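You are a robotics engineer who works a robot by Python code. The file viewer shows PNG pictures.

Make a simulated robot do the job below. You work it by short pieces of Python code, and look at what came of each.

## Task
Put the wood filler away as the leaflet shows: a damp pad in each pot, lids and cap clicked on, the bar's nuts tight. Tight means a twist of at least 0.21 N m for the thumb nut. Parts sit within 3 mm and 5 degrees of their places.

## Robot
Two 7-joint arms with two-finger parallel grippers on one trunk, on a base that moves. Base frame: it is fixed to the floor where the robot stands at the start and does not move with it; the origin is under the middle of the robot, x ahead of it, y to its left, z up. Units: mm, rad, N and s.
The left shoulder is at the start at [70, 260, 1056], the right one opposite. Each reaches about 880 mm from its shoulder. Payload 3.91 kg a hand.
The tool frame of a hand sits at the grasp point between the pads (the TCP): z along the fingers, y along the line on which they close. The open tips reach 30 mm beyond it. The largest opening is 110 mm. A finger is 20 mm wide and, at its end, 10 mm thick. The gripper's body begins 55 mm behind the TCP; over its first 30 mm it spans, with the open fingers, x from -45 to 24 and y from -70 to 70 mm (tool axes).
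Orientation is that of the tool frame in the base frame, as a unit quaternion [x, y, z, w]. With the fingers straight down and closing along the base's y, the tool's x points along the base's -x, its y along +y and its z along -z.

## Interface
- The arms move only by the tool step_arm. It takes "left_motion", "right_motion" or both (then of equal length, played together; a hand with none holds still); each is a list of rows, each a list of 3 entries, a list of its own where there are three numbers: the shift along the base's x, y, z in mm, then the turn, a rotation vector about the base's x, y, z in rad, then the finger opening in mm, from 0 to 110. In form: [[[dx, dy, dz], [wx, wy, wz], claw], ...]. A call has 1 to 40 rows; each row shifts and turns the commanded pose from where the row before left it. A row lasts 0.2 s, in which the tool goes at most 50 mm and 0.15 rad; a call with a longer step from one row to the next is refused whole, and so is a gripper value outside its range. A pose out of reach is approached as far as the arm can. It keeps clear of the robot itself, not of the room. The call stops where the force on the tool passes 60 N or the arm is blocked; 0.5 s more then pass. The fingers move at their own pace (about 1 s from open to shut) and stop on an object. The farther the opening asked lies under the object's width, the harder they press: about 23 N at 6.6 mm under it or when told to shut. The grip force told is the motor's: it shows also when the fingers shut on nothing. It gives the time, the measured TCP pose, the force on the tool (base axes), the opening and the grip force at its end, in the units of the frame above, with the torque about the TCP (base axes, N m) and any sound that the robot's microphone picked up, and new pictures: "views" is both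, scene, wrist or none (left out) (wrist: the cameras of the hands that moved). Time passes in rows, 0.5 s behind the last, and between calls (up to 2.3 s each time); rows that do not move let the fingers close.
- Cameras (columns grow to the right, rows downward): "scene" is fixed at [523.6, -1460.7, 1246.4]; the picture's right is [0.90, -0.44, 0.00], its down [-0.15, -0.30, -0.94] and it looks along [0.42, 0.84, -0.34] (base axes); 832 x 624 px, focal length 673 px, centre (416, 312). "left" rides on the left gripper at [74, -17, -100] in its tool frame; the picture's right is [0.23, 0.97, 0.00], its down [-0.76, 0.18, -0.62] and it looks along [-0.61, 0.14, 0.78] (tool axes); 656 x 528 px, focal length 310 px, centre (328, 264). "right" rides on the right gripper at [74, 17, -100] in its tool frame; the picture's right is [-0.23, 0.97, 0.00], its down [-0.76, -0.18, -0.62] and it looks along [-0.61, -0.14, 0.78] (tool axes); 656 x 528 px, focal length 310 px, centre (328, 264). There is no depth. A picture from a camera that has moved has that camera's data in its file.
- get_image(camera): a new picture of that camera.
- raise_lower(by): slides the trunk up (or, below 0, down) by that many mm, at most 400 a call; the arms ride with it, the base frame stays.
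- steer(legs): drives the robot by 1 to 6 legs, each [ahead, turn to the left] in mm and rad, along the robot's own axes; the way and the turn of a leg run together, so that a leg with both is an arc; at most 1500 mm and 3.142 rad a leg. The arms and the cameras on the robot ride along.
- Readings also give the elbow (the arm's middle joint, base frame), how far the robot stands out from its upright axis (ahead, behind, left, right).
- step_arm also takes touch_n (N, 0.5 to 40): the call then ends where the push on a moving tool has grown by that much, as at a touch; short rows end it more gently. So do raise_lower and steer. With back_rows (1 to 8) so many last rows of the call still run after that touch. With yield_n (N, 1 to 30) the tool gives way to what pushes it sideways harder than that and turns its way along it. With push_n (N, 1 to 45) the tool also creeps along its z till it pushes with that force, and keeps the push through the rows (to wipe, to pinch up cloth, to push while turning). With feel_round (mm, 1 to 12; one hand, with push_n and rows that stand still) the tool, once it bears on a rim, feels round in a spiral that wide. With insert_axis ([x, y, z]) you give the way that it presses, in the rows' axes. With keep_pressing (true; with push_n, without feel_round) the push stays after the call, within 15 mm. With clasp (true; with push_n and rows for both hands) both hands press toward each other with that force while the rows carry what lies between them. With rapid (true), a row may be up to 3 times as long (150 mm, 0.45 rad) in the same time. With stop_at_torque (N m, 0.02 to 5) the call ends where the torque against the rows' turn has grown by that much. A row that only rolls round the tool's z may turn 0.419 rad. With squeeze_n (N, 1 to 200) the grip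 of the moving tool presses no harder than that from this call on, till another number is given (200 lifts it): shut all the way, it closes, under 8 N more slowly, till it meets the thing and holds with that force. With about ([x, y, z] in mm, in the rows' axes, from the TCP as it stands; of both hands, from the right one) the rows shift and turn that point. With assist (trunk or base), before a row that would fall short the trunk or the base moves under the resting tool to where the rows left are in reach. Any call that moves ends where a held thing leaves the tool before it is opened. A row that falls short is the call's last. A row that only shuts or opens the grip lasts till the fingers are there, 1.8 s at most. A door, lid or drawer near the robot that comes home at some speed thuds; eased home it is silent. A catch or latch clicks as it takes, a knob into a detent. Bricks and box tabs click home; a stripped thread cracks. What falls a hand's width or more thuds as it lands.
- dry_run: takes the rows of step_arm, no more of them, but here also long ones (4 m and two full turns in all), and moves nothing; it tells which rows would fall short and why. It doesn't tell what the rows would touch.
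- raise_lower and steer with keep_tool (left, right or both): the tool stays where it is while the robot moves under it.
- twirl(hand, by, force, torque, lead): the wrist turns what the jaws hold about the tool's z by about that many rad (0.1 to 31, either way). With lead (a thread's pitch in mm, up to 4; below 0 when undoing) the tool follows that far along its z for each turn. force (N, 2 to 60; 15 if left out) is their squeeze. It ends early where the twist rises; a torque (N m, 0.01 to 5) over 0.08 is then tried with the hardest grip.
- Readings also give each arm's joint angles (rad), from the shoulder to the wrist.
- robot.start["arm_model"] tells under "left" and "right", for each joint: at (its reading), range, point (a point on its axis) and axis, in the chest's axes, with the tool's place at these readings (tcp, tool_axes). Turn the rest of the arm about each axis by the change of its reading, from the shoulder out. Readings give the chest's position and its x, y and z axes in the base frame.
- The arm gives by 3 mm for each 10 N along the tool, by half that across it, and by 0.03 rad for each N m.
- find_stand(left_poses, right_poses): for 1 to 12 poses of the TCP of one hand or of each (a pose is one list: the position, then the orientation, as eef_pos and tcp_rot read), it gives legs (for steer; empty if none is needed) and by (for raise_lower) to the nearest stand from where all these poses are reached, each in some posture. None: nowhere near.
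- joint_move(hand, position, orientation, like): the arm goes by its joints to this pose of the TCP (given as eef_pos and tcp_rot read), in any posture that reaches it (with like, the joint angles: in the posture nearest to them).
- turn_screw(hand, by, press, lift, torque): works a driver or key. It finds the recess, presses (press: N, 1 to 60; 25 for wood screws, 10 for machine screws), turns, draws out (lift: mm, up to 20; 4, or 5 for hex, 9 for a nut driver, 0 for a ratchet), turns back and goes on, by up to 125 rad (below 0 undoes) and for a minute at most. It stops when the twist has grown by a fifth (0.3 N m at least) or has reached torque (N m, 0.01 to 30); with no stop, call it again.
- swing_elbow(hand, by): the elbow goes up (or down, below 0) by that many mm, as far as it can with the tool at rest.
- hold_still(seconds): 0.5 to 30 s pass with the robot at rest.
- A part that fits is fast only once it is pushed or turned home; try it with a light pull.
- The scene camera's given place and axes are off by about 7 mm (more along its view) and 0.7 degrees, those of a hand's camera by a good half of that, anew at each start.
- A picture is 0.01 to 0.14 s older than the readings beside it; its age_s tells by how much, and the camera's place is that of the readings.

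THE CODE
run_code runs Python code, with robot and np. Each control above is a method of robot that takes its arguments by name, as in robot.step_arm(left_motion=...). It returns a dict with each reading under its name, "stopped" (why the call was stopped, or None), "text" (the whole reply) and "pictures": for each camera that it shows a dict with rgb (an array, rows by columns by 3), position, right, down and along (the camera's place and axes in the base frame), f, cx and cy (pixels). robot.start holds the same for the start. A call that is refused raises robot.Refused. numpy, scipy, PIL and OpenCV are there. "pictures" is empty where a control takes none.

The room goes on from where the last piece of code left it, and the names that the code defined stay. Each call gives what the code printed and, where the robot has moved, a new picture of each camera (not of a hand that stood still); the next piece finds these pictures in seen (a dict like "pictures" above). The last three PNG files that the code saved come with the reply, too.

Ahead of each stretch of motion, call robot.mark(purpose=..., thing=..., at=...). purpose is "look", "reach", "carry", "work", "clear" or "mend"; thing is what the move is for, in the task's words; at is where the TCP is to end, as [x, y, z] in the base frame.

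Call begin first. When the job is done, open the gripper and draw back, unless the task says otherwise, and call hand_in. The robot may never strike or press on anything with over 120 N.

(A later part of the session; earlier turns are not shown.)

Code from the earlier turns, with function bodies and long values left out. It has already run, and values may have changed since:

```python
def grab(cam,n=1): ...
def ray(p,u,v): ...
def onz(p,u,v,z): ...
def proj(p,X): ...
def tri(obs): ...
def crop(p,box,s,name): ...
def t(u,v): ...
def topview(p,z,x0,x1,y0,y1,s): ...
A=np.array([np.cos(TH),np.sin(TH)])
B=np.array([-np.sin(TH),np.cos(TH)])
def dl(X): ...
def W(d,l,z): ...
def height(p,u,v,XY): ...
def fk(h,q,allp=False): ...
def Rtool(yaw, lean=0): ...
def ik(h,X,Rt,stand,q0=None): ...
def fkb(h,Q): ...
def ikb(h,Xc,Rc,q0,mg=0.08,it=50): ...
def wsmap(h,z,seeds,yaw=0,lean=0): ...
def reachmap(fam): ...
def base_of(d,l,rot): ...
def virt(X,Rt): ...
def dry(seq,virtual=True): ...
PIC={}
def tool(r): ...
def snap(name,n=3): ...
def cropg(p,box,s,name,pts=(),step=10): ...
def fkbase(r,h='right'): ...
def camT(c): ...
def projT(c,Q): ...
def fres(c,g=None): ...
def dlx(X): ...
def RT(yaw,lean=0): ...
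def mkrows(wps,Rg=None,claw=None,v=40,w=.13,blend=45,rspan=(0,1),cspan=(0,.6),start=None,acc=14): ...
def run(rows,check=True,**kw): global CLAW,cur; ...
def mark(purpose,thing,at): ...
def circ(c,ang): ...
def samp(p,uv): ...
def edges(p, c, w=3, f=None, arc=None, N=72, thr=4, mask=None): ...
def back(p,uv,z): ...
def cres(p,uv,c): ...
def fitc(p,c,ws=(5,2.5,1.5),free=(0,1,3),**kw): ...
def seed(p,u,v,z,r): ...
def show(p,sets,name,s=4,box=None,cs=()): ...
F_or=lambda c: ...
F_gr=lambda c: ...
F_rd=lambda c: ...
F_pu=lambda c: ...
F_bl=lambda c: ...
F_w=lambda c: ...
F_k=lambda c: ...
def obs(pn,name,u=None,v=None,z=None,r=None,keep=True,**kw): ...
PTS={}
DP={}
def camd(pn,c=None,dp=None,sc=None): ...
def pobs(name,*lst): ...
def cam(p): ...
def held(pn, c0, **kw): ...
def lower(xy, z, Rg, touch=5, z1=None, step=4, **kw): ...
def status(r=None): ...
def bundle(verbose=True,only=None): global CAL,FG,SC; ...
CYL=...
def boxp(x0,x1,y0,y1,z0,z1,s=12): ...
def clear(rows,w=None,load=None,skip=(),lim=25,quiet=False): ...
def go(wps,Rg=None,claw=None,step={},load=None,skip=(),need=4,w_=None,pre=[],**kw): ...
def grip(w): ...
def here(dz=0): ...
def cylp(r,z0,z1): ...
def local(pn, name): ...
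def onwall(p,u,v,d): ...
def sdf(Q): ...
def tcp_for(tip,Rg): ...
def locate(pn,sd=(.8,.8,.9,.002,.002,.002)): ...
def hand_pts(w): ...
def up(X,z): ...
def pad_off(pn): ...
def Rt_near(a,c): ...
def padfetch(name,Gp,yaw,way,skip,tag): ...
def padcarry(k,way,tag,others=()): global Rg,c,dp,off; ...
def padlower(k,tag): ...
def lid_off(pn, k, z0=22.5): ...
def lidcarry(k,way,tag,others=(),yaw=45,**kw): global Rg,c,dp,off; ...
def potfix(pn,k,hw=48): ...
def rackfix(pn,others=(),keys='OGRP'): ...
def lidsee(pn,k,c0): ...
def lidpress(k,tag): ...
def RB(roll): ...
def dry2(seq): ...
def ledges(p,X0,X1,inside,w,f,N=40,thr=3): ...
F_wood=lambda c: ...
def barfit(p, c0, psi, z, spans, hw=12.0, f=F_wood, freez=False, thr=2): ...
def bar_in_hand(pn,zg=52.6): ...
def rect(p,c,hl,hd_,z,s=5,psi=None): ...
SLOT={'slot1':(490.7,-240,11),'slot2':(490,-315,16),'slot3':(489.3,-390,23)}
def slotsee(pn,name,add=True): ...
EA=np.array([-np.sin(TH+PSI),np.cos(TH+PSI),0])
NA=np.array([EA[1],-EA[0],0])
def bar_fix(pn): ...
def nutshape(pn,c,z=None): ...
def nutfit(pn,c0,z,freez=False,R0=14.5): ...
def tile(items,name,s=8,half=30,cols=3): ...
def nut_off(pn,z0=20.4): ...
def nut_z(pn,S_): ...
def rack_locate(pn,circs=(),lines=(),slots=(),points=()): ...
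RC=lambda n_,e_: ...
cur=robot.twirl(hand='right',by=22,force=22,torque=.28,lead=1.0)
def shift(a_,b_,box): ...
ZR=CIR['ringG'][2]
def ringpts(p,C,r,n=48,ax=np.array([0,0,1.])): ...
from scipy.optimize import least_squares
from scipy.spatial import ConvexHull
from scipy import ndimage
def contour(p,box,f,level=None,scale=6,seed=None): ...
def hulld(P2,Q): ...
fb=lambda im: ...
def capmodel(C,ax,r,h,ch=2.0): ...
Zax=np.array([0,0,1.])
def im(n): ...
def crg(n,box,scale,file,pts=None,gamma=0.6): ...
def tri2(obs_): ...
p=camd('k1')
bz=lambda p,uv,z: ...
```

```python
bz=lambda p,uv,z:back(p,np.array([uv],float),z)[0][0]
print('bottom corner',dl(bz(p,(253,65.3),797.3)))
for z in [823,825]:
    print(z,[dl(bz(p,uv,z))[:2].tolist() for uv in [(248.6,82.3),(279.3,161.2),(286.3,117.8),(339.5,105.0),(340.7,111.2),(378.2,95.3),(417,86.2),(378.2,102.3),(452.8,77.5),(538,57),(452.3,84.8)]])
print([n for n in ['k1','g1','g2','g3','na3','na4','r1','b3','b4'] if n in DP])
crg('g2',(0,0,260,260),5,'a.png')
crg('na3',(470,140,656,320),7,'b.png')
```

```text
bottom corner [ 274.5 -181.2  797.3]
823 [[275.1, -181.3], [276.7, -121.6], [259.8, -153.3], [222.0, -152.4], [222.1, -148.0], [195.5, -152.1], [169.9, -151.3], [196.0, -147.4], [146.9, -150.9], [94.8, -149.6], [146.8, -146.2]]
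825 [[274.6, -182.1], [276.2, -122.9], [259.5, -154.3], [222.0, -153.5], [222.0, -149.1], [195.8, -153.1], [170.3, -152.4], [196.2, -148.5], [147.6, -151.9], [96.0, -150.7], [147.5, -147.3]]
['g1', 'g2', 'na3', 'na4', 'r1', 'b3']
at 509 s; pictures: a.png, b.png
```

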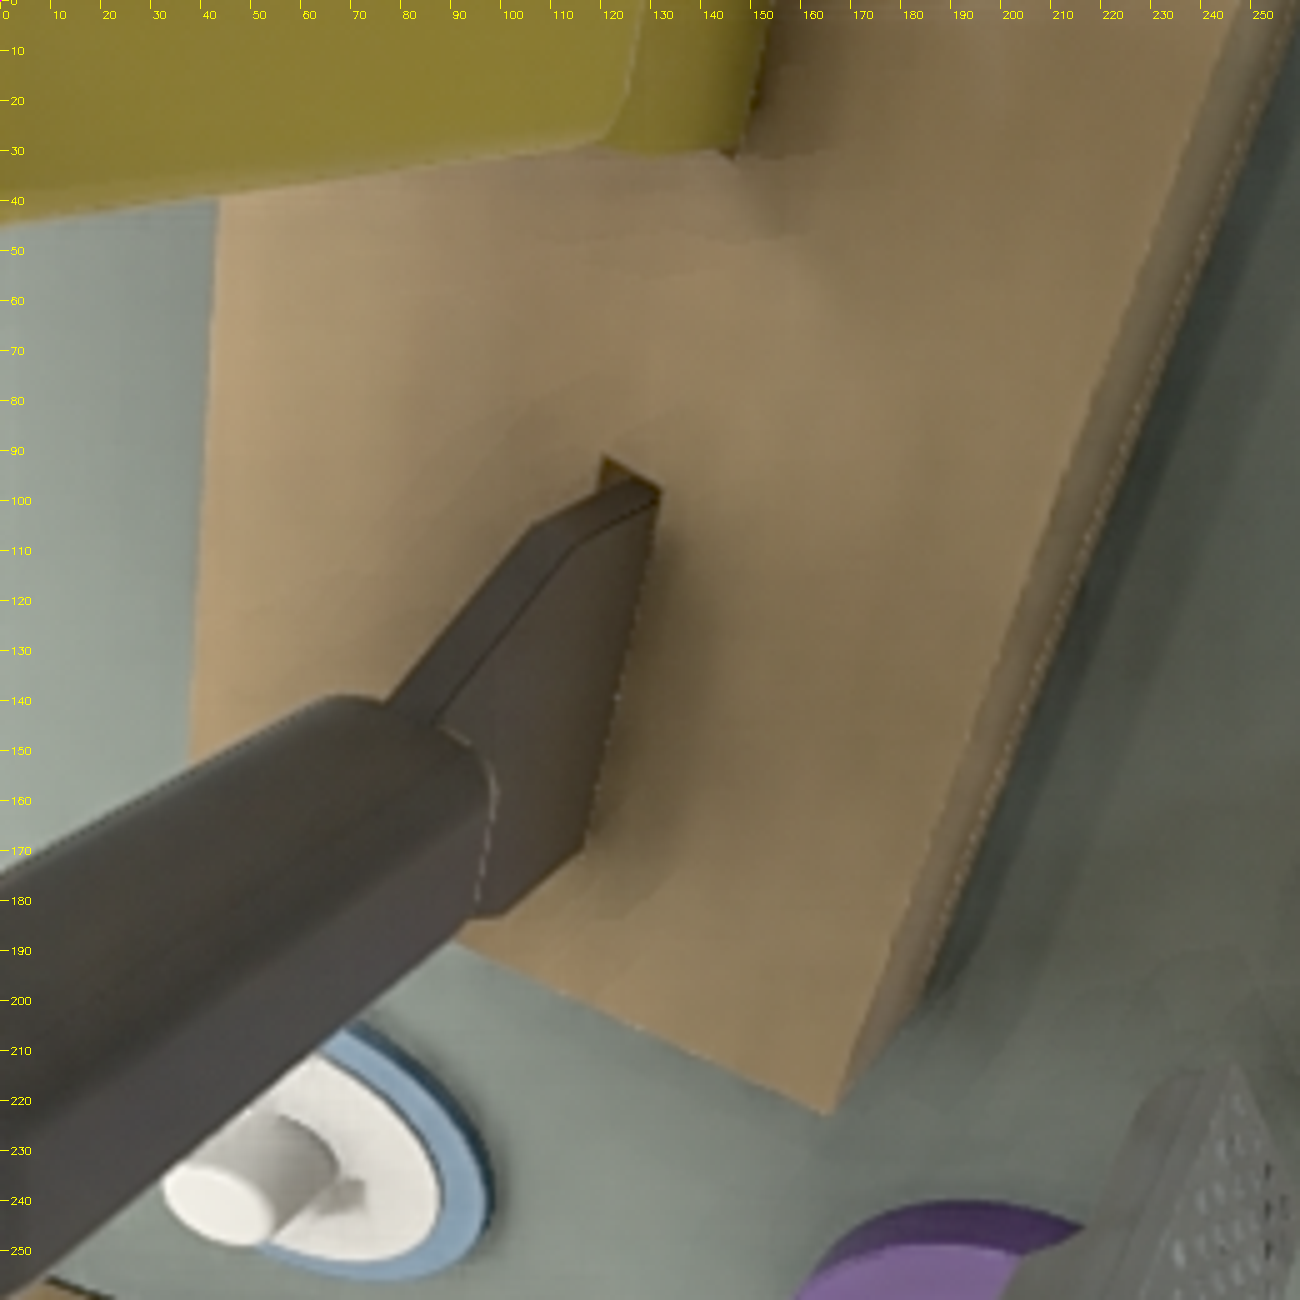

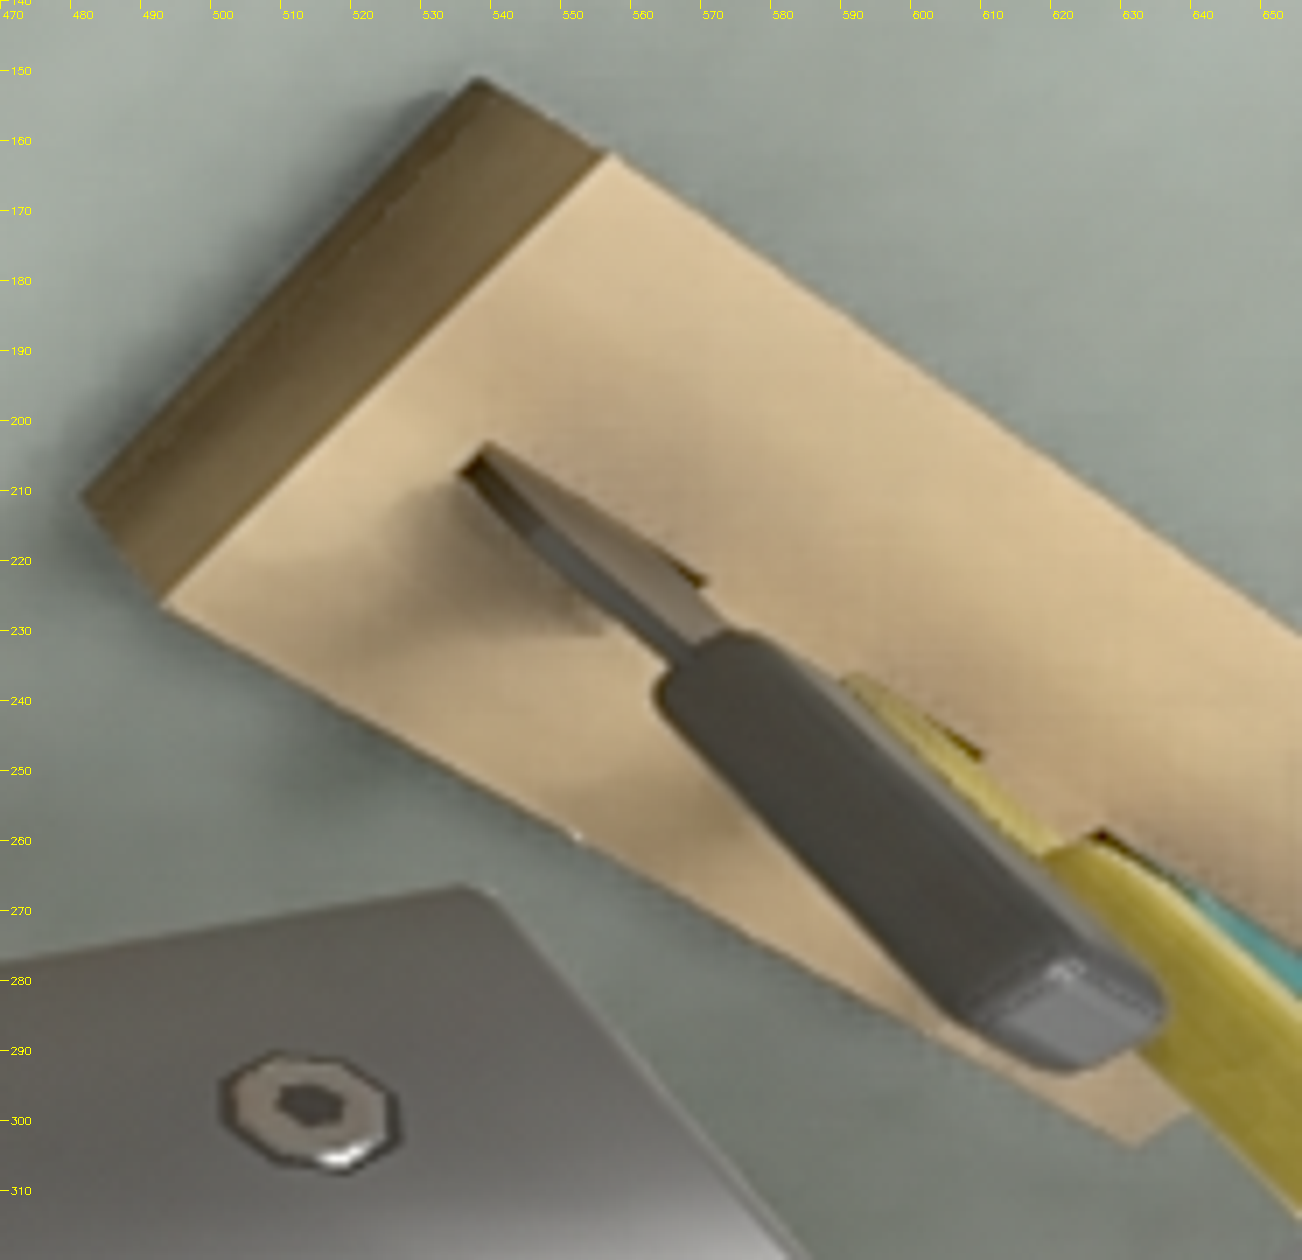

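```python
from scipy.spatial.transform import Rotation as Rot
ZS=823.0
def camx(n,x,base=None):
    p=dict(camd(n) if base is None else base); Rr=Rot.from_rotvec(x[3:6]).as_matrix()
    p['position']=np.array(p['position'])+x[:3]
    for k in ['right','down','along']: p[k]=Rr@np.array(p[k])
    return p
def sframe(s):
    a=np.radians(s[2]); U_=np.r_[A*np.cos(a)+B*np.sin(a),0]; V_=np.cross(Zax,U_)
    return W(s[0],s[1],ZS),np.c_[U_,V_,Zax]
def spt(s,name):
    hw=s[3]; e=s[4]; hv=s[5]; uy=s[6]; ut=s[7]; H_=s[8]
    T_={'c+':(e,hv,0),'c-':(e,-hv,0),'b+':(e,hv,-H_),'b-':(e,-hv,-H_),
        'k++':(19,hw,0),'k+-':(19,-hw,0),'k-+':(-19,hw,0),'k--':(-19,-hw,0),
        'y++':(uy+13,hw,0),'y+-':(uy+13,-hw,0),'y-+':(uy-13,hw,0),'y--':(uy-13,-hw,0),
        't++':(ut+26,hw,0),'t+-':(ut+26,-hw,0),'t-+':(ut-26,hw,0),'t--':(ut-26,-hw,0)}
    o,Rs=sframe(s); return o+Rs@np.array(T_[name],float)
SO={'k1':{'c-':(248.6,82.3),'c+':(279.3,161.2),'b-':(253,65.3),'k+-':(286.3,117.8),'k--':(339.5,105.0),'k-+':(340.7,111.2),'y+-':(378.2,95.3),'y--':(417,86.2),'y++':(378.2,102.3),'t+-':(452.8,77.5),'t--':(538,57),'t++':(452.3,84.8)},
'g1':{'c+':(194.7,140.3),'k--':(170.4,30),'k-+':(178.3,35.4),'k++':(161.5,94.5)},
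'g2':{'c+':(166.3,223),'k--':(120.6,90.6),'k-+':(132.3,97.6),'k++':(116.8,169.3),'y++':(147,31.8)},
'na3':{'c-':(557,161.5),'c+':(492.6,226.2),'k+-':(539.6,203),'k++':(535.2,207.3),'k--':(571,223),'y--':(610.7,248),'b-':(538.3,150.7),'b+':(481.3,210.7)}}
names=list(SO); C0={n:camd(n) for n in names}
def fst(x):
    s=x[:9]; r=[]
    for i,n in enumerate(names):
        c=x[9+6*i:15+6*i]; p=camx(n,c,C0[n])
        for k,uv in SO[n].items(): r+=list((proj(p,spt(s,k))-uv)/0.4)
        r+=list(c[:3]/(np.array([0.01,0.01,1.0]) if n=='k1' else 1.5))+list(c[3:]/0.004)
    return np.array(r)
x0=np.r_[241,-150.6,-1.3,2.2,35,30,-58,-120,26,np.zeros(6*len(names))]
sol=least_squares(fst,x0,loss='soft_l1'); SS=sol.x[:9]; print(SS.round(2),sol.cost)
CS={n:camx(n,sol.x[9+6*i:15+6*i],C0[n]) for i,n in enumerate(names)}
for i,n in enumerate(names): print(n,sol.x[9+6*i:15+6*i].round(4))
# rounded-box handle
sph=np.array([[np.cos(a)*np.cos(b),np.sin(a)*np.cos(b),np.sin(b)] for b in np.linspace(0,np.pi/2,5) for a in np.linspace(0,np.pi/2,5)])
def handle_pts(g):
    w,t_,z0,z1,rr=g
    out=[]
    for sx in (-1,1):
        for sy in (-1,1):
            out.append(np.array([sx*(w/2-rr),sy*(t_/2-rr),z1-rr])+rr*sph*[sx,sy,1])
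            out.append(np.array([sx*(w/2-rr),sy*(t_/2-rr),z0])+rr*sph[:5]*[sx,sy,1])
    return np.vstack(out)
def sp_pose(s,u0,q):
    o,Rs=sframe(s)
    return o+Rs@np.array([u0+q[0],q[1],0]),Rs@Rot.from_rotvec(np.radians(q[2:5])).as_matrix()
def hull_samples(P2,step=1.5):
    h=ConvexHull(P2); V_=P2[h.vertices]; V_=np.vstack([V_,V_[:1]])
    L_=np.r_[0,np.cumsum(np.linalg.norm(np.diff(V_,axis=0),axis=1))]
    s_=np.arange(0,L_[-1],step); Q=np.c_[np.interp(s_,L_,V_[:,0]),np.interp(s_,L_,V_[:,1])]
    k=(Q@h.equations[:,:2].T+h.equations[:,2]).argmax(1)
    return Q,h.equations[k,:2]
def find_edges(p,Q,Nn_,w=3,thr=4):
    ts=np.arange(-w-1,w+1.01,0.25)
    uv=Q[:,None,:]+ts[None,:,None]*Nn_[:,None,:]
    c=samp(p,uv); c=255*(np.clip(c,0,255)/255)**1.0
    g=np.linalg.norm(ndimage.gaussian_filter1d(c,2,axis=1,order=1)*4,axis=-1)
    k=g[:,4:-4].argmax(1)+4; i=np.arange(len(Q))
    a,b,c_=g[i,k-1],g[i,k],g[i,k+1]
    tt=ts[k]+0.25*np.clip(0.5*(a-c_)/(a-2*b+c_-1e-9),-1,1)
    E_=Q+tt[:,None]*Nn_
    ok=(b>thr)&(k>4)&(k<len(ts)-5)&(E_[:,0]>2)&(E_[:,0]<654)&(E_[:,1]>2)&(E_[:,1]<526)
    return E_[ok]
def fit_handle(views,u0,q0,g0,fixg=False,ws=(5,3,1.5),cams=None):
    cams=cams or CS
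    x=np.r_[q0,g0]
    for w in ws:
        o,Rs=sp_pose(SS,u0,x[:5]); P3=o+handle_pts(x[5:])@Rs.T
        Es={n:find_edges(cams[n],*hull_samples(proj(cams[n],P3)),w=w) for n in views}
        def f(x):
            o,Rs=sp_pose(SS,u0,x[:5]); P3=o+handle_pts(x[5:])@Rs.T
            r=[hulld(proj(cams[n],P3),Es[n])/0.4 for n in views]
            r.append(x[:5]/np.array([0.6,0.5,3,2,1])*3)
            r.append((x[5:]-g0)/(0.01 if fixg else 3))
            return np.concatenate(r)
        s=least_squares(f,x,loss='cauchy'); x=s.x
    print('q',x[:5].round(2),'g',x[5:].round(2),{n:len(Es[n]) for n in views},'med',np.median(np.abs(s.fun)).round(2))
    return x[:5],x[5:],Es
qk,gk,Es=fit_handle(['k1','g1','g2','na3'],0,np.zeros(5),np.array([16,12,29,77,2.5]))
def ov(n,u0,q,g,box,scale,file,cams=None):
    p=dict((cams or CS)[n]); o,Rs=sp_pose(SS,u0,q)
    Q,_=hull_samples(proj(p,o+handle_pts(g)@Rs.T),2)
    p['rgb']=(255*(np.clip(p['avg'],0,255)/255)**0.6).astype(np.uint8)
    cropg(p,box,scale,file,Q)
ov('k1',0,qk,gk,(270,95,360,215),6,'a.png');ov('g1',0,qk,gk,(75,20,190,125),6,'b.png');ov('na3',0,qk,gk,(525,195,650,305),6,'c.png')
```

```text
[ 241.08 -151.27   -1.27    2.28   35.09   30.    -58.02 -120.05   25.24] 17.01715478987782
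k1 [ 0.     -0.0001  0.5185 -0.0028 -0.0018  0.0002]
g1 [-0.328   0.8656  0.1089  0.0012 -0.0002 -0.0003]
g2 [-0.5707  0.9369 -0.0283  0.001  -0.0013 -0.0023]
na3 [ 0.3023  0.8211  0.5505  0.0013 -0.0005  0.0015]
q [ 0.5   0.57 -2.41 -0.31  1.22] g [17.41 12.09 31.11 80.58  4.09] {'k1': 119, 'g1': 113, 'g2': 164, 'na3': 133} med 0.75
at 509 s; pictures: a.png, b.png, c.png
```

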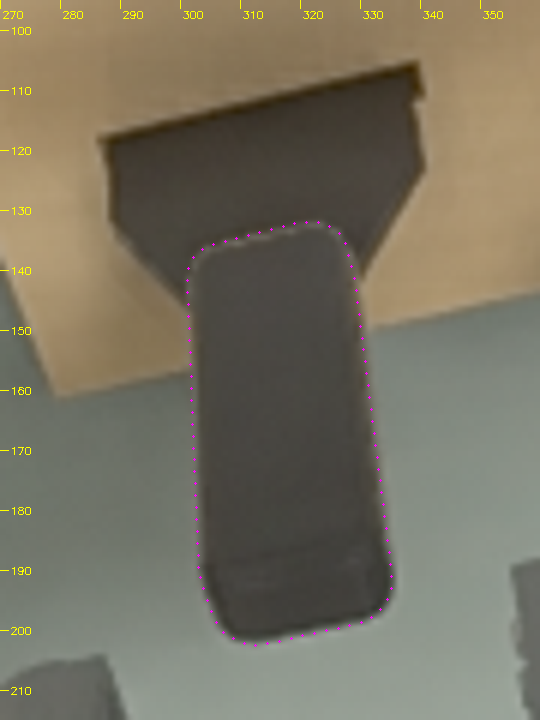

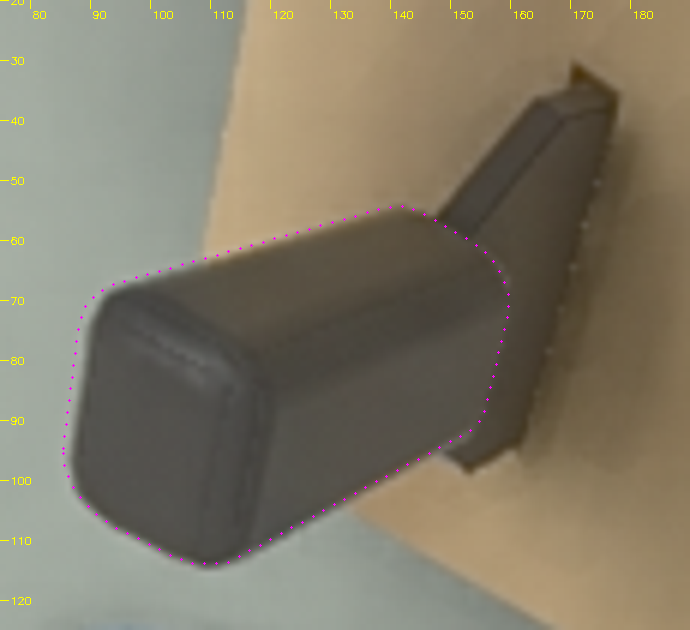

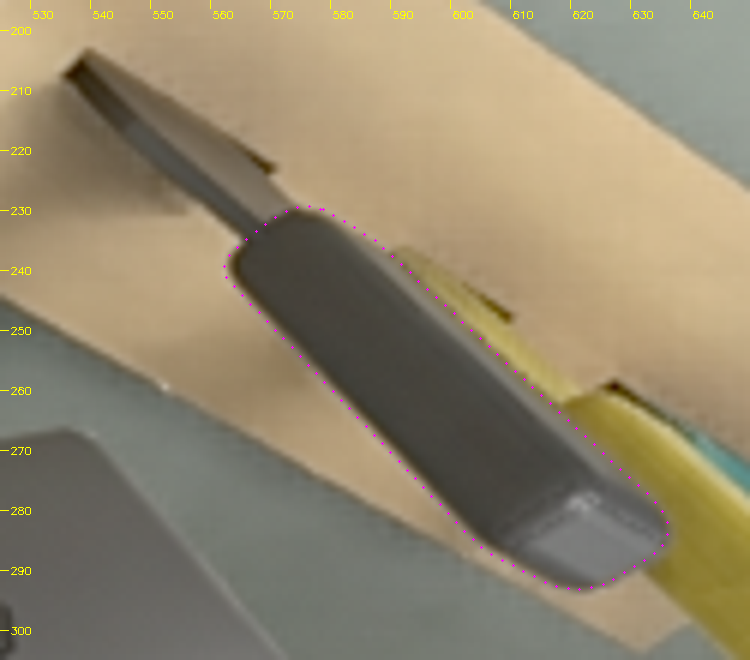

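```python
def true_tool(n,p):
    X_,R_=tool(PIC[n]['r']); p0=cam(PIC[n]) if False else None
    dpn=DP.pop(n,None); p0=camd(n)
    if dpn is not None: DP[n]=dpn
    M0=np.c_[p0['right'],p0['down'],p0['along']]; M1=np.c_[p['right'],p['down'],p['along']]
    Rr=M1@M0.T
    return np.array(p['position'])+Rr@(X_-np.array(p0['position'])),Rr@R_,X_,R_
Xt,Rt_,Xr,Rr_=true_tool('k1',CS['k1'])
print(Xt-Xr)
o,Rs=sp_pose(SS,0,qk)
Gk=o+Rs@np.array([0,0,58.])
Rg=RT(89.2,14)
Tk=Gk-Rg@np.array([0,0,14.])-(Xt-Xr)
print(dl(Gk),dl(Tk))
mark('reach','black spreader',Tk)
lower(Tk,Tk[2],Rg,touch=4,z1=Tk[2]+6)
grip(0)
snap('k2')
```

```text
[ 0.13117782 -0.23763623  0.2184014 ]
[ 241.3 -148.3  880.9] [ 241.2 -151.4  894.3]
t 512.2 tcp [ 241.3 -151.8  895.2] yaw 89.7 zax [-0.     0.238 -0.971] F [-0.3, 1.0, 0.4]  M [-0.01, 0.0, 0.0] w 32.4 ff 0.0 q [0.429, 1.89, -0.703, 2.021, -0.976, 0.182, 1.471] elb [ 154.9 -422.2 1229.4] cz 1129.5  
t 512.9 tcp [ 241.7 -151.8  894.9] yaw 89.6 zax [ 0.001  0.236 -0.972] F [-0.4, 0.2, 1.3] [0.01, -0.14, 0.05] M [-0.03, 0.01, 0.02] w 17.0 ff 22.3 q [0.428, 1.888, -0.703, 2.021, -0.977, 0.18, 1.477] elb [ 154.9 -422.2 1229.4] cz 1129.5
at 513 s; pictures: scene, right
```

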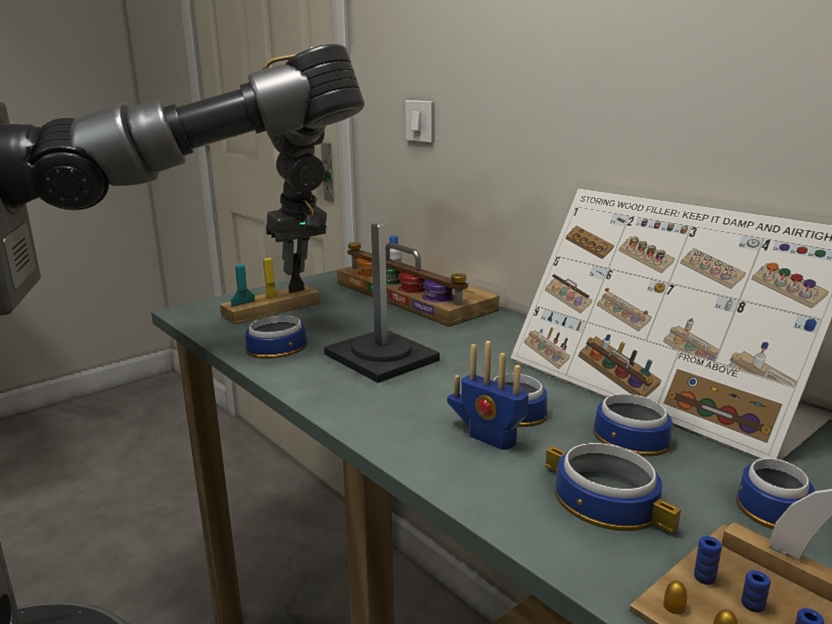

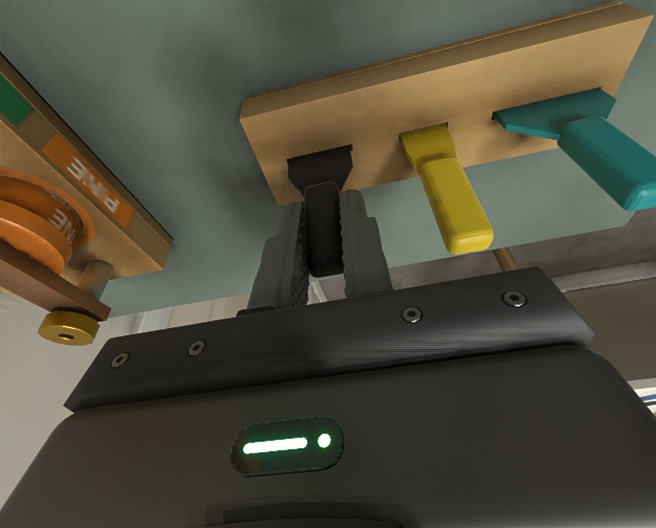

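```python
crg('k2',(230,85,385,285),6,'a.png')
crg('k2',(390,0,656,260),5,'b.png')
```

```text
at 513 s; pictures: a.png, b.png
```

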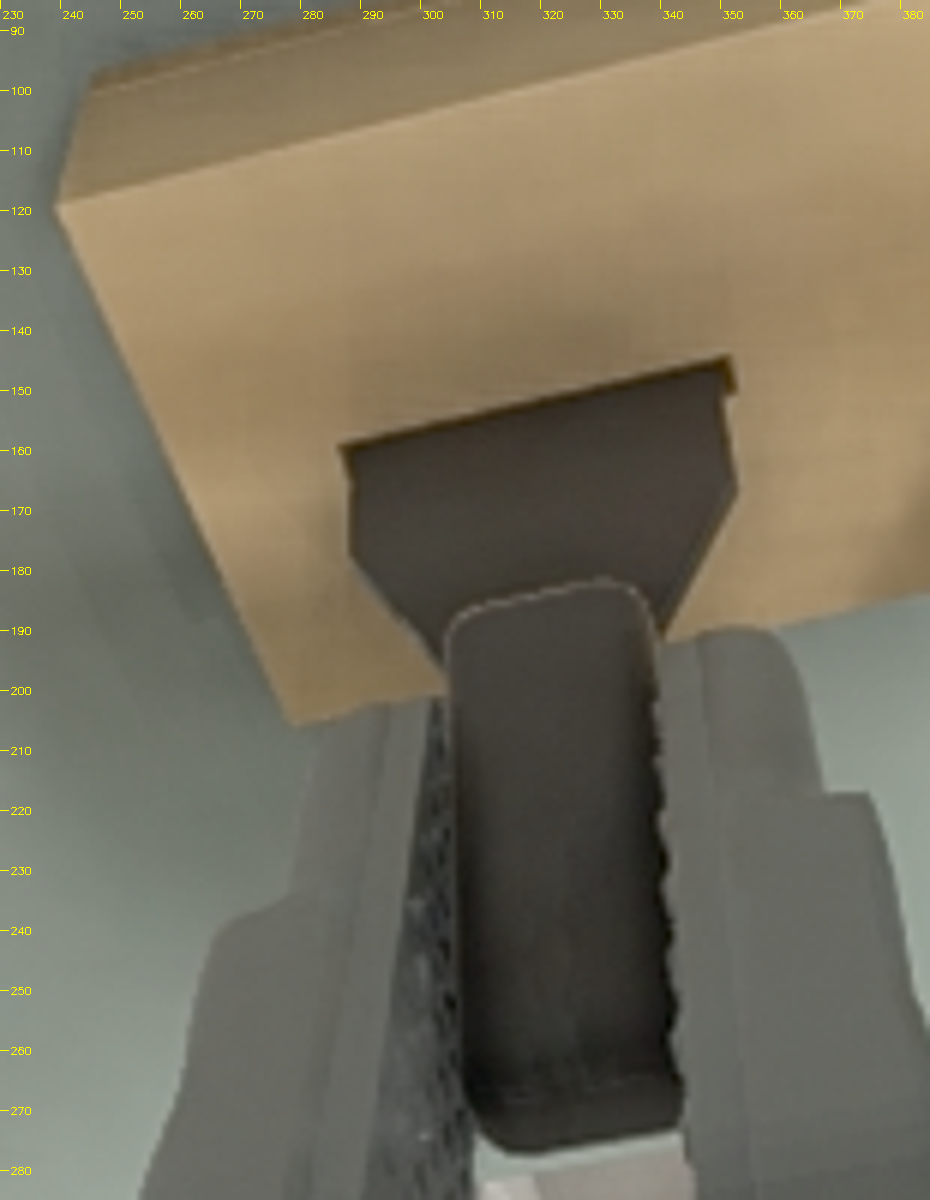

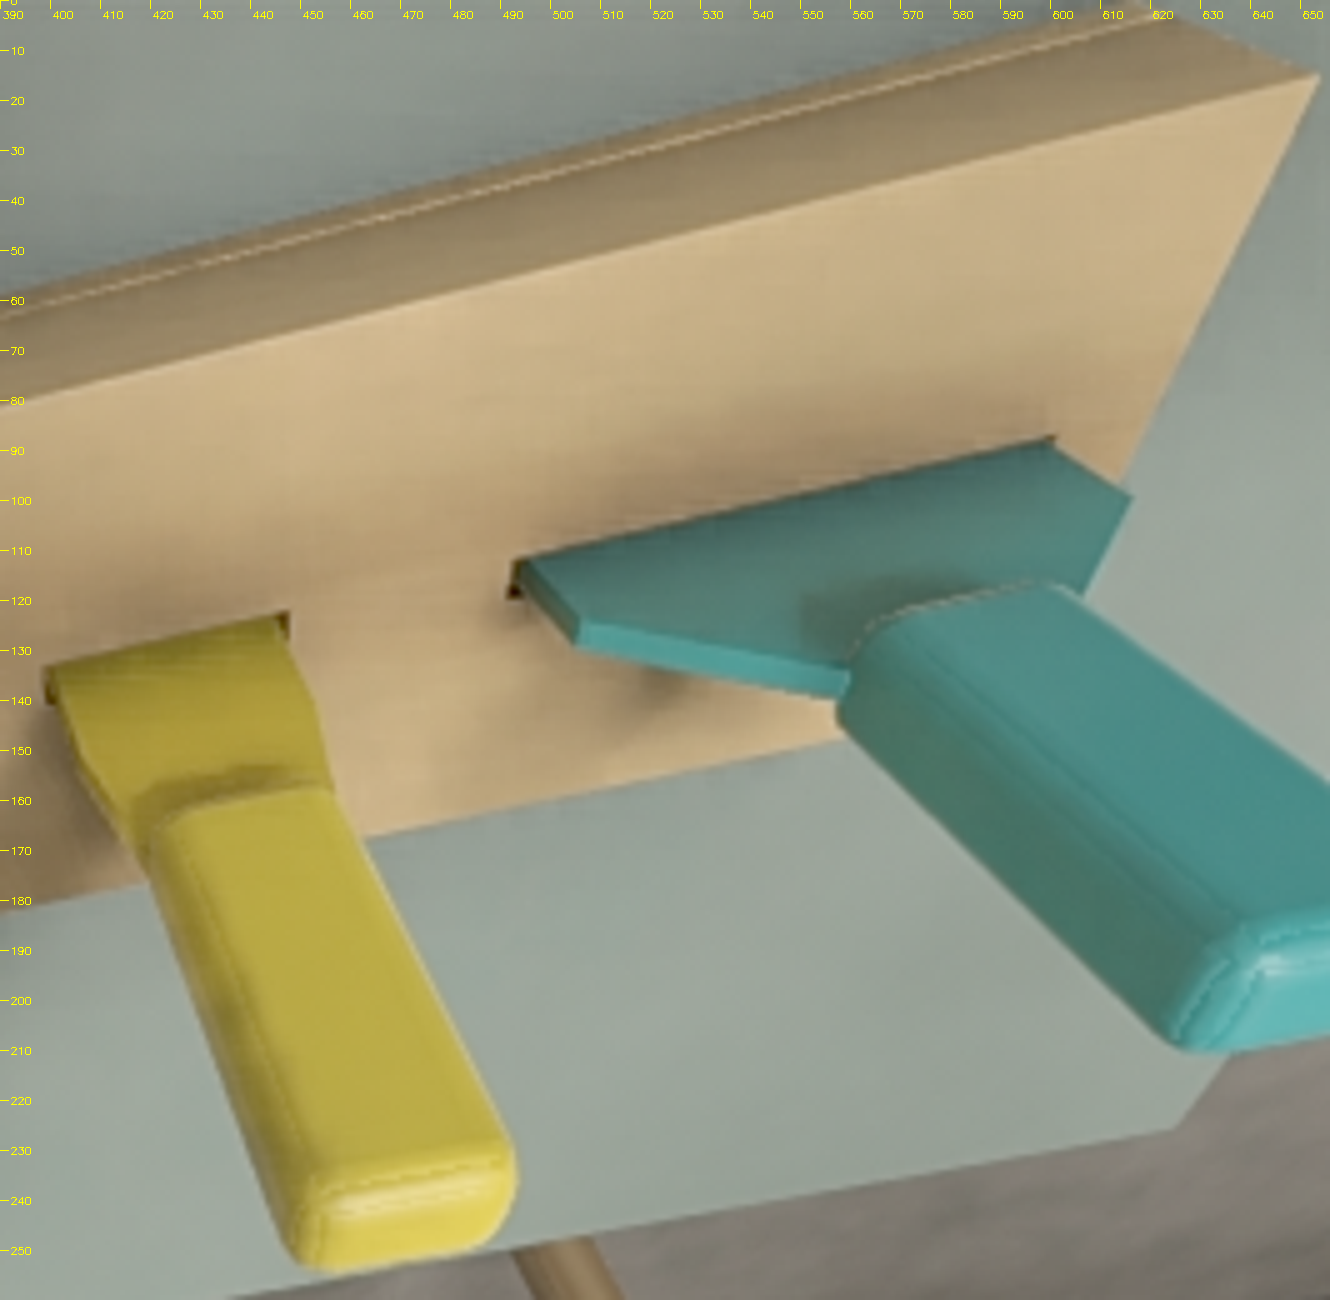

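```python
SO['k2']={'c-':(239.2,119.3),'c+':(278.8,206.3),'b-':(245.2,96.8),'k+-':(286.3,158.7),'k--':(351.7,143.8),'k-+':(353,150.5),'y+-':(398.6,133),'y--':(447.8,122),'y++':(398.8,140.4),'t+-':(492.4,111.8),'t--':(601.4,86.7),'t++':(491.2,119.8),'e-':(654.3,15)}
_spt=spt
def spt(s,name):
    if name=='e-':
        o,Rs=sframe(s); return o+Rs@np.array([-155,-s[5],0])
    return _spt(s,name)
names=list(SO); C0={n:camd(n) for n in names}
x0=np.r_[SS,np.zeros(6*len(names))]
sol=least_squares(fst,x0,loss='soft_l1'); SS=sol.x[:9]; print(SS.round(2),sol.cost)
CS={n:camx(n,sol.x[9+6*i:15+6*i],C0[n]) for i,n in enumerate(names)}
for i,n in enumerate(names): print(n,sol.x[9+6*i:15+6*i].round(4))
qk,gk,Es=fit_handle(['k1','g1','g2','na3'],0,qk,gk,ws=(2,1.5))
qk2,_,Es=fit_handle(['k2'],0,qk,gk,fixg=True,ws=(3,1.5))
qy,gy,Es=fit_handle(['k1','k2'],SS[6],np.array([0,-0.5,2,0,0]),gk,fixg=True,ws=(8,5,3,1.5))
qt,gt,Es=fit_handle(['k1','k2'],SS[7],np.array([0,-0.5,2,0,0]),gk,fixg=True,ws=(8,5,3,1.5))
ov('k2',0,qk2,gk,(280,140,365,285),6,'a.png');ov('k2',SS[6],qy,gk,(390,110,505,265),6,'b.png');ov('k1',SS[7],qt,gk,(445,50,590,155),6,'c.png')
```

```text
[ 241.1  -151.34   -1.24    2.27   35.01   29.94  -58.01 -120.06   25.3 ] 20.46998380739014
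k1 [ 0.     -0.0001  0.4884 -0.003  -0.0021  0.0007]
g1 [-0.2387  0.7788 -0.0548  0.0011 -0.0001 -0.0002]
g2 [-0.4589  0.8181 -0.1335  0.0008 -0.0011 -0.0019]
na3 [ 0.206   0.8061  0.4002  0.0014 -0.0005  0.002 ]
k2 [-0.5773 -0.0276  0.0615 -0.0007 -0.001  -0.0013]
q [ 0.44  0.56 -2.52 -0.29  3.61] g [17.15 11.42 30.85 80.47  3.57] {'k1': 119, 'g1': 134, 'g2': 163, 'na3': 132} med 0.84
q [ 0.2  -0.   -3.06  0.1  -0.1 ] g [17.15 11.42 30.85 80.47  3.57] {'k2': 119} med 0.49
q [-0.45  1.88 -1.57  0.23 -0.29] g [17.82 11.42 30.85 80.47  3.57] {'k1': 121, 'k2': 173} med 0.49
q [-0.1  -0.57  2.6   0.17 -0.03] g [17.15 11.63 30.85 80.47  3.57] {'k1': 146, 'k2': 157} med 0.36
at 513 s; pictures: a.png, b.png, c.png
```

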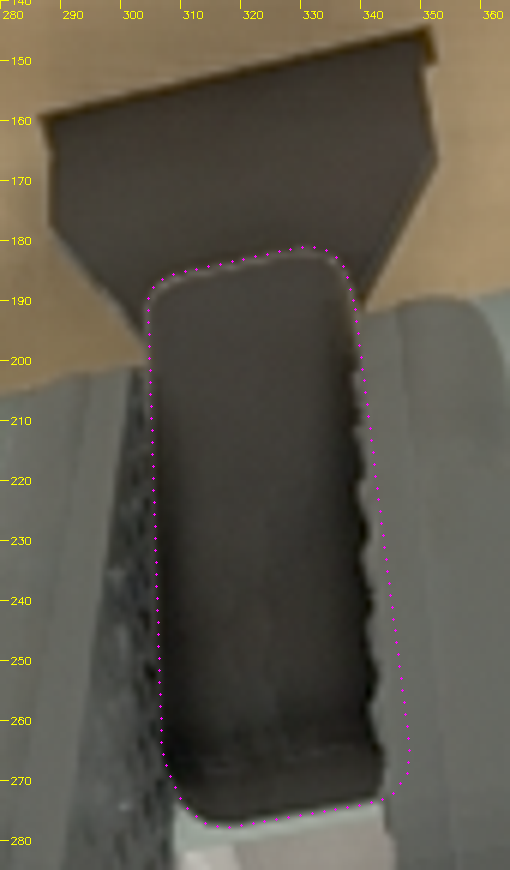

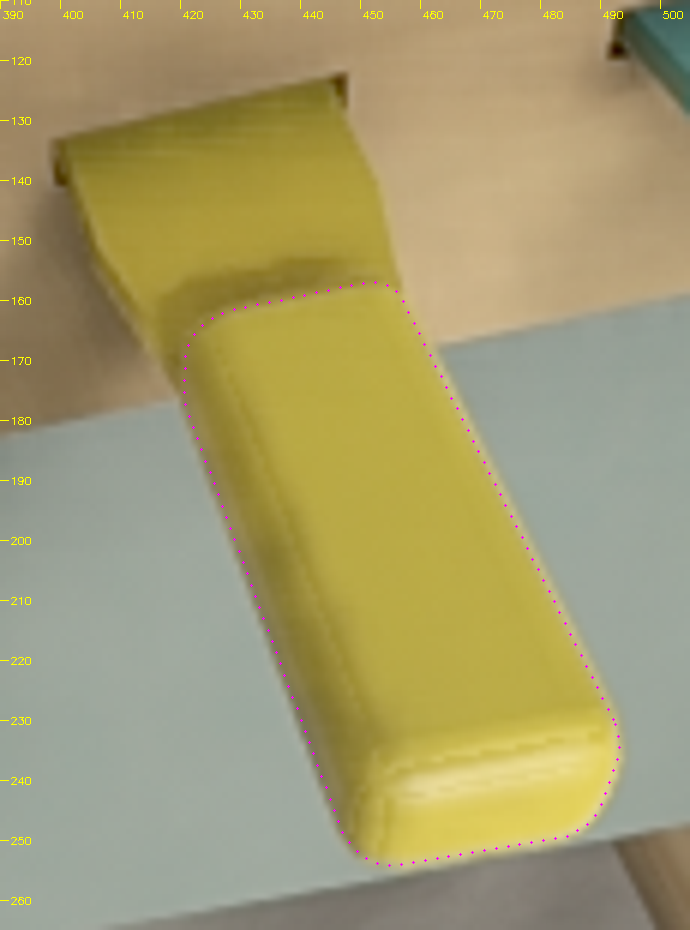

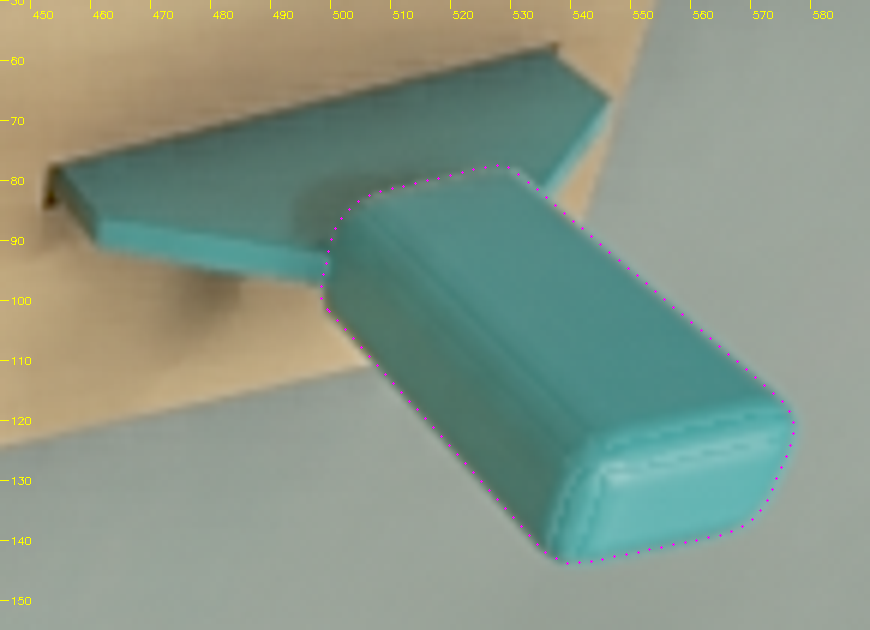

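```python
def fit_handle2(views,u0,q0,g0,sq,sg,ws=(5,3,1.5),cams=None):
    cams=cams or CS
    x=np.r_[q0,g0]
    for w in ws:
        o,Rs=sp_pose(SS,u0,x[:5]); P3=o+handle_pts(x[5:])@Rs.T
        Es={n:find_edges(cams[n],*hull_samples(proj(cams[n],P3)),w=w) for n in views}
        def f(x):
            o,Rs=sp_pose(SS,u0,x[:5]); P3=o+handle_pts(x[5:])@Rs.T
            r=np.concatenate([hulld(proj(cams[n],P3),Es[n])/0.4 for n in views])
            r=np.sign(r)*np.sqrt(np.log1p(r**2))*0.3
            return np.r_[r,(x[:5]-q0)/sq,(x[5:]-g0)/sg]
        s=least_squares(f,x); x=s.x
    print('q',x[:5].round(2),'g',x[5:].round(2),{n:len(Es[n]) for n in views},'cost',round(s.cost,2))
    return x[:5],x[5:]
sq=np.array([0.5,0.3,2,1,1]); sg=np.array([0.3,0.3,4,4,0.3])
g0=np.array([17.2,11.6,31,80.5,3.5])
qy,gy=fit_handle2(['k1','k2'],SS[6],np.array([0,-0.57,2.6,0,0]),g0+[0,0,4,4,0],sq,sg,ws=(8,5,3,1.5))
qt,gt=fit_handle2(['k1','k2'],SS[7],np.array([0,-0.57,2.6,0,0]),g0,sq,sg,ws=(5,3,1.5))
qk,gk=fit_handle2(['k1','g1','g2','na3'],0,np.array([0,0.57,-2.6,0,0]),g0,sq,sg,ws=(3,1.5))
qk2,_=fit_handle2(['k2'],0,np.array([0,0.57,-2.6,0,0]),gk,sq,sg*0+0.01,ws=(3,1.5))
Xt,Rt_,Xr,Rr_=true_tool('k2',CS['k2'])
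o,Rs=sp_pose(SS,0,qk2)
SPo=Rt_.T@(o-Xt); SPR=Rt_.T@Rs
print(SPo,SPR.round(3),np.degrees(np.arctan2(-SPR[0,2],-SPR[2,2])))
ov('k2',SS[6],qy,gy,(390,110,505,265),6,'b.png')
```

```text
q [ 0.34 -0.45 -2.03  0.12 -0.05] g [17.35 11.67 33.83 82.12  3.47] {'k1': 120, 'k2': 177} cost 10.15
q [-0.07 -0.59  2.56  0.12 -0.06] g [17.15 11.62 30.85 80.41  3.55] {'k1': 146, 'k2': 158} cost 4.54
q [ 0.27  0.62 -2.46 -0.19  0.63] g [17.2  11.66 30.98 80.11  3.47] {'k1': 120, 'g1': 136, 'g2': 165, 'na3': 119} cost 17.85
q [ 0.1   0.43 -2.91  0.19 -0.13] g [17.2  11.66 30.98 80.11  3.47] {'k2': 115} cost 3.61
[16.04319932  0.20355966 70.0786613 ] [[ 0.015 -0.959 -0.285]
 [-1.    -0.015 -0.004]
 [ 0.     0.285 -0.959]] 16.530339657603044
at 513 s; pictures: b.png
```

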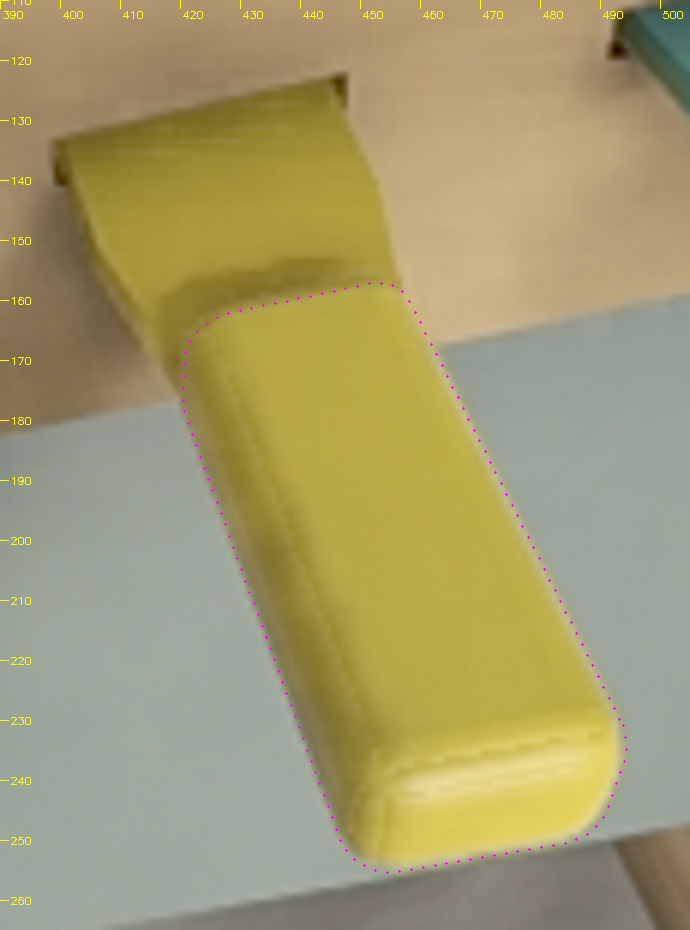

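```python
qy,gy=fit_handle2(['k1','k2'],SS[6],np.array([0,0.57,-2.6,0,0]),g0,sq,sg*0+0.3,ws=(3,1.5))
print(EA,NA,dlx(PTS['slot2']) if False else dl(PTS['slot2']),SLOT)
EA3=np.r_[EA[:2],0]; NA3=np.r_[NA[:2],0]
if EA3[:2]@B<0: EA3=-EA3
Rsp=np.c_[-EA3,NA3,Zax]; print(np.linalg.det(Rsp))
def sp_load(SPo,SPR,hw):
    P_=np.array([[u,0,z] for u in np.linspace(-hw,hw,5) for z in (-23,-10,10)])
    return SPo+P_@SPR.T
def sp_carry(name,slot,hw,hover=10,via=None):
    global Rg
    Rg=Rsp@SPR.T
    tipb=SPo+SPR@np.array([0,0,-23.])
    Th=up(PTS[slot],ZR+hover)-Rg@tipb-np.array([-0.4,1.4,0])
    X0,R0=tool(cur); a=R0@SPR[:,2]
    h=-(Rg@tipb)[2]
    print('hover',dl(Th),'h',h)
    CYL.pop(name,None)
    d0,l0,_=dl(X0); d1,l1,_=dl(Th)
    wps=[X0+a*45]+via(X0,Th,h)+[up(Th,Th[2]+45),Th]
    mark('carry',name+' spreader',up(Th,Th[2]-hover-22))
    return wps,sp_load(SPo,SPR,hw)
via=lambda X0,Th,h:[W(275,-170,900+h),W(385,-262,935+h),W(470,-305,935+h)]
wps,ld=sp_carry('black','slot2',18,via=via)
rows=mkrows(wps,Rg,0,rspan=(0.2,0.68))
print(len(rows)); clear(rows,load=ld,skip=['stand'])
```

```text
q [-0.02  0.79 -2.47 -0.12 -0.13] g [17.58 11.53 31.33 80.45  3.39] {'k1': 123, 'k2': 177} cost 9.9
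[-0.24141382  0.97042226  0.        ] [0.97042226 0.24141382 0.        ] [ 489.1 -312.8  830.3] {'slot1': (np.float64(489.9040028795474), np.float64(-242.7692082238611), 11), 'slot2': (np.float64(489.0687573711193), np.float64(-312.76505604276423), 16), 'slot3': (np.float64(488.0812461133056), np.float64(-392.6548241283103), 23)}
1.0
hover [ 484.5 -314.1  935.1] h 94.74710434775912
27
clear {('body', 'wall'): 24, ('body', 'switch'): 14, ('load', 'rack'): 12, ('load', 'handle'): 21} q end [-0.04  1.84 -0.39  1.02 -1.09  0.29  2.24] elb [ 179.1 -376.7 1218.9]
at 513 s; pictures: none, as the robot has not moved
```

```python
X0,R0=tool(cur); a=R0@SPR[:,2]
wps[0]=X0+a*70
rows=mkrows(wps,Rg,0,rspan=(0.2,0.68))
cs=np.cumsum([r[0] for r in rows],axis=0); 
print([(round(c@a,1),round(np.linalg.norm(c-a*(c@a)),1),round(np.linalg.norm(r[1]),3)) for c,r in zip(cs[:6],rows)])
assert all(np.linalg.norm(c-a*(c@a))<0.3 for c in cs if c@a<32)
go(wps,Rg,claw=0,load=ld,skip=['stand'],rspan=(0.2,0.68))
snap('k3')
```

```text
[(np.float64(6.2), np.float64(0.0), np.float64(0.0)), (np.float64(18.7), np.float64(0.0), np.float64(0.0)), (np.float64(36.6), np.float64(0.0), np.float64(0.0)), (np.float64(54.4), np.float64(0.8), np.float64(0.0)), (np.float64(70.9), np.float64(7.1), np.float64(0.0)), (np.float64(83.9), np.float64(19.2), np.float64(0.004))]
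clear {('body', 'wall'): 24, ('body', 'switch'): 14, ('load', 'rack'): 12, ('load', 'handle'): 21} q end [-0.04  1.84 -0.39  1.02 -1.09  0.29  2.24] elb [ 179.1 -376.7 1218.9]
t 518.7 tcp [ 485.5 -314.5  935.6] yaw 0.2 zax [ 0.285 -0.006 -0.959] F [0.0, 0.5, -0.6]  M [0.04, 0.02, -0.01] w 17.0 ff 23.0 q [-0.075, 1.869, -0.419, 1.03, -1.044, 0.33, 2.269] elb [ 179.8 -372.3 1222.9] cz 1127.6
at 519 s; pictures: scene, right
```

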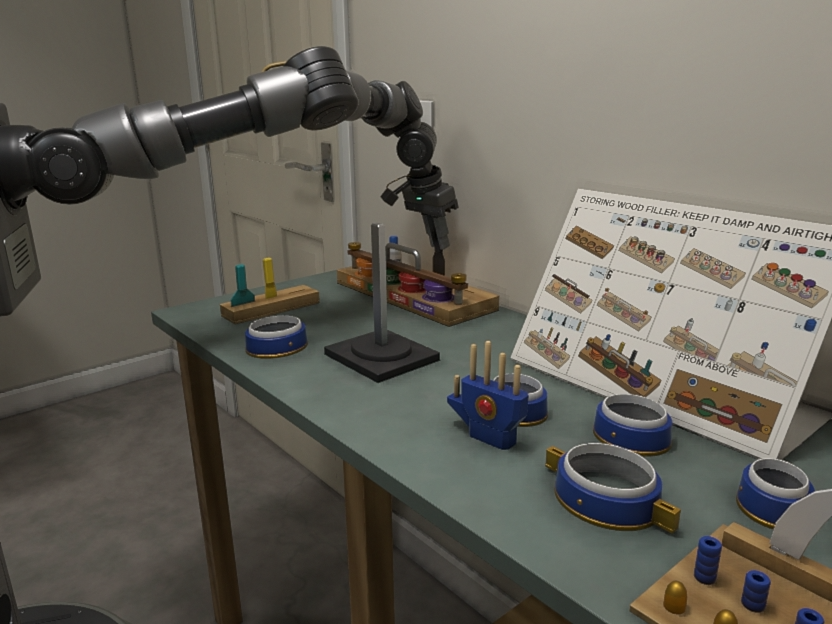

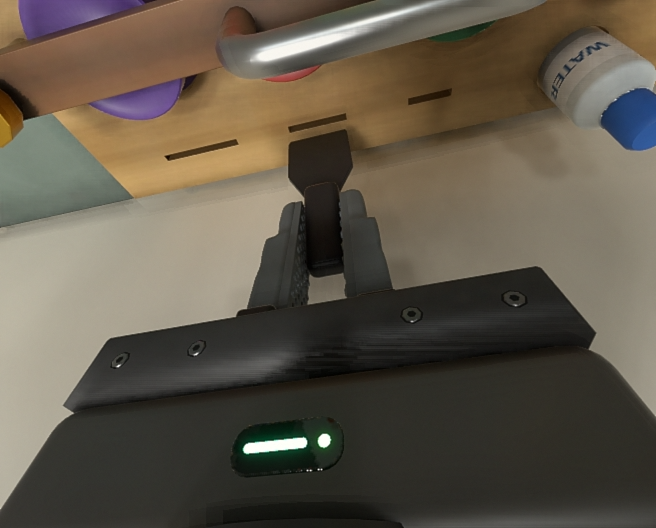

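```python
dp,uv=rack_locate('k3',lines=[(95.89,-175,-70,'n'),(95.89,-5,70,'n'),(-184.95,40,90,'e')],slots=['slot1','slot2','slot3'])
p=camd('k3'); Xt,Rt_,Xr,Rr_=true_tool('k3',p)
def slotpts(name,L,wd=4.5):
    return np.array([up(PTS[name],ZR)+EA3*a*L/2+NA3*b*wd/2 for a in(-1,1) for b in (-1,1)])
def blade(hw,zb=-23,th=3.3,zs=11):
    return np.array([[u*hw,v*th/2,z] for u in(-1,1) for v in(-1,1) for z in (zb,zs)])
pts=np.vstack([proj(p,slotpts('slot2',38)),proj(p,Xt+(SPo+blade(18)@SPR.T)@Rt_.T),hull_samples(proj(p,Xt+(SPo+handle_pts(gk)@SPR.T)@Rt_.T),3)[0]])
crg('k3',(275,105,365,200),12,'a.png',pts)
crg('k3',(275,170,365,285),8,'b.png',pts)
print(Xt-Xr)
```

```text
dp [-0.51  1.67 -0.45  0.61  0.31  1.64] cost 6.6 [40, 39, 40] 3
[-0.91311806  1.49279682 -0.45421371]
at 519 s; pictures: a.png, b.png
```

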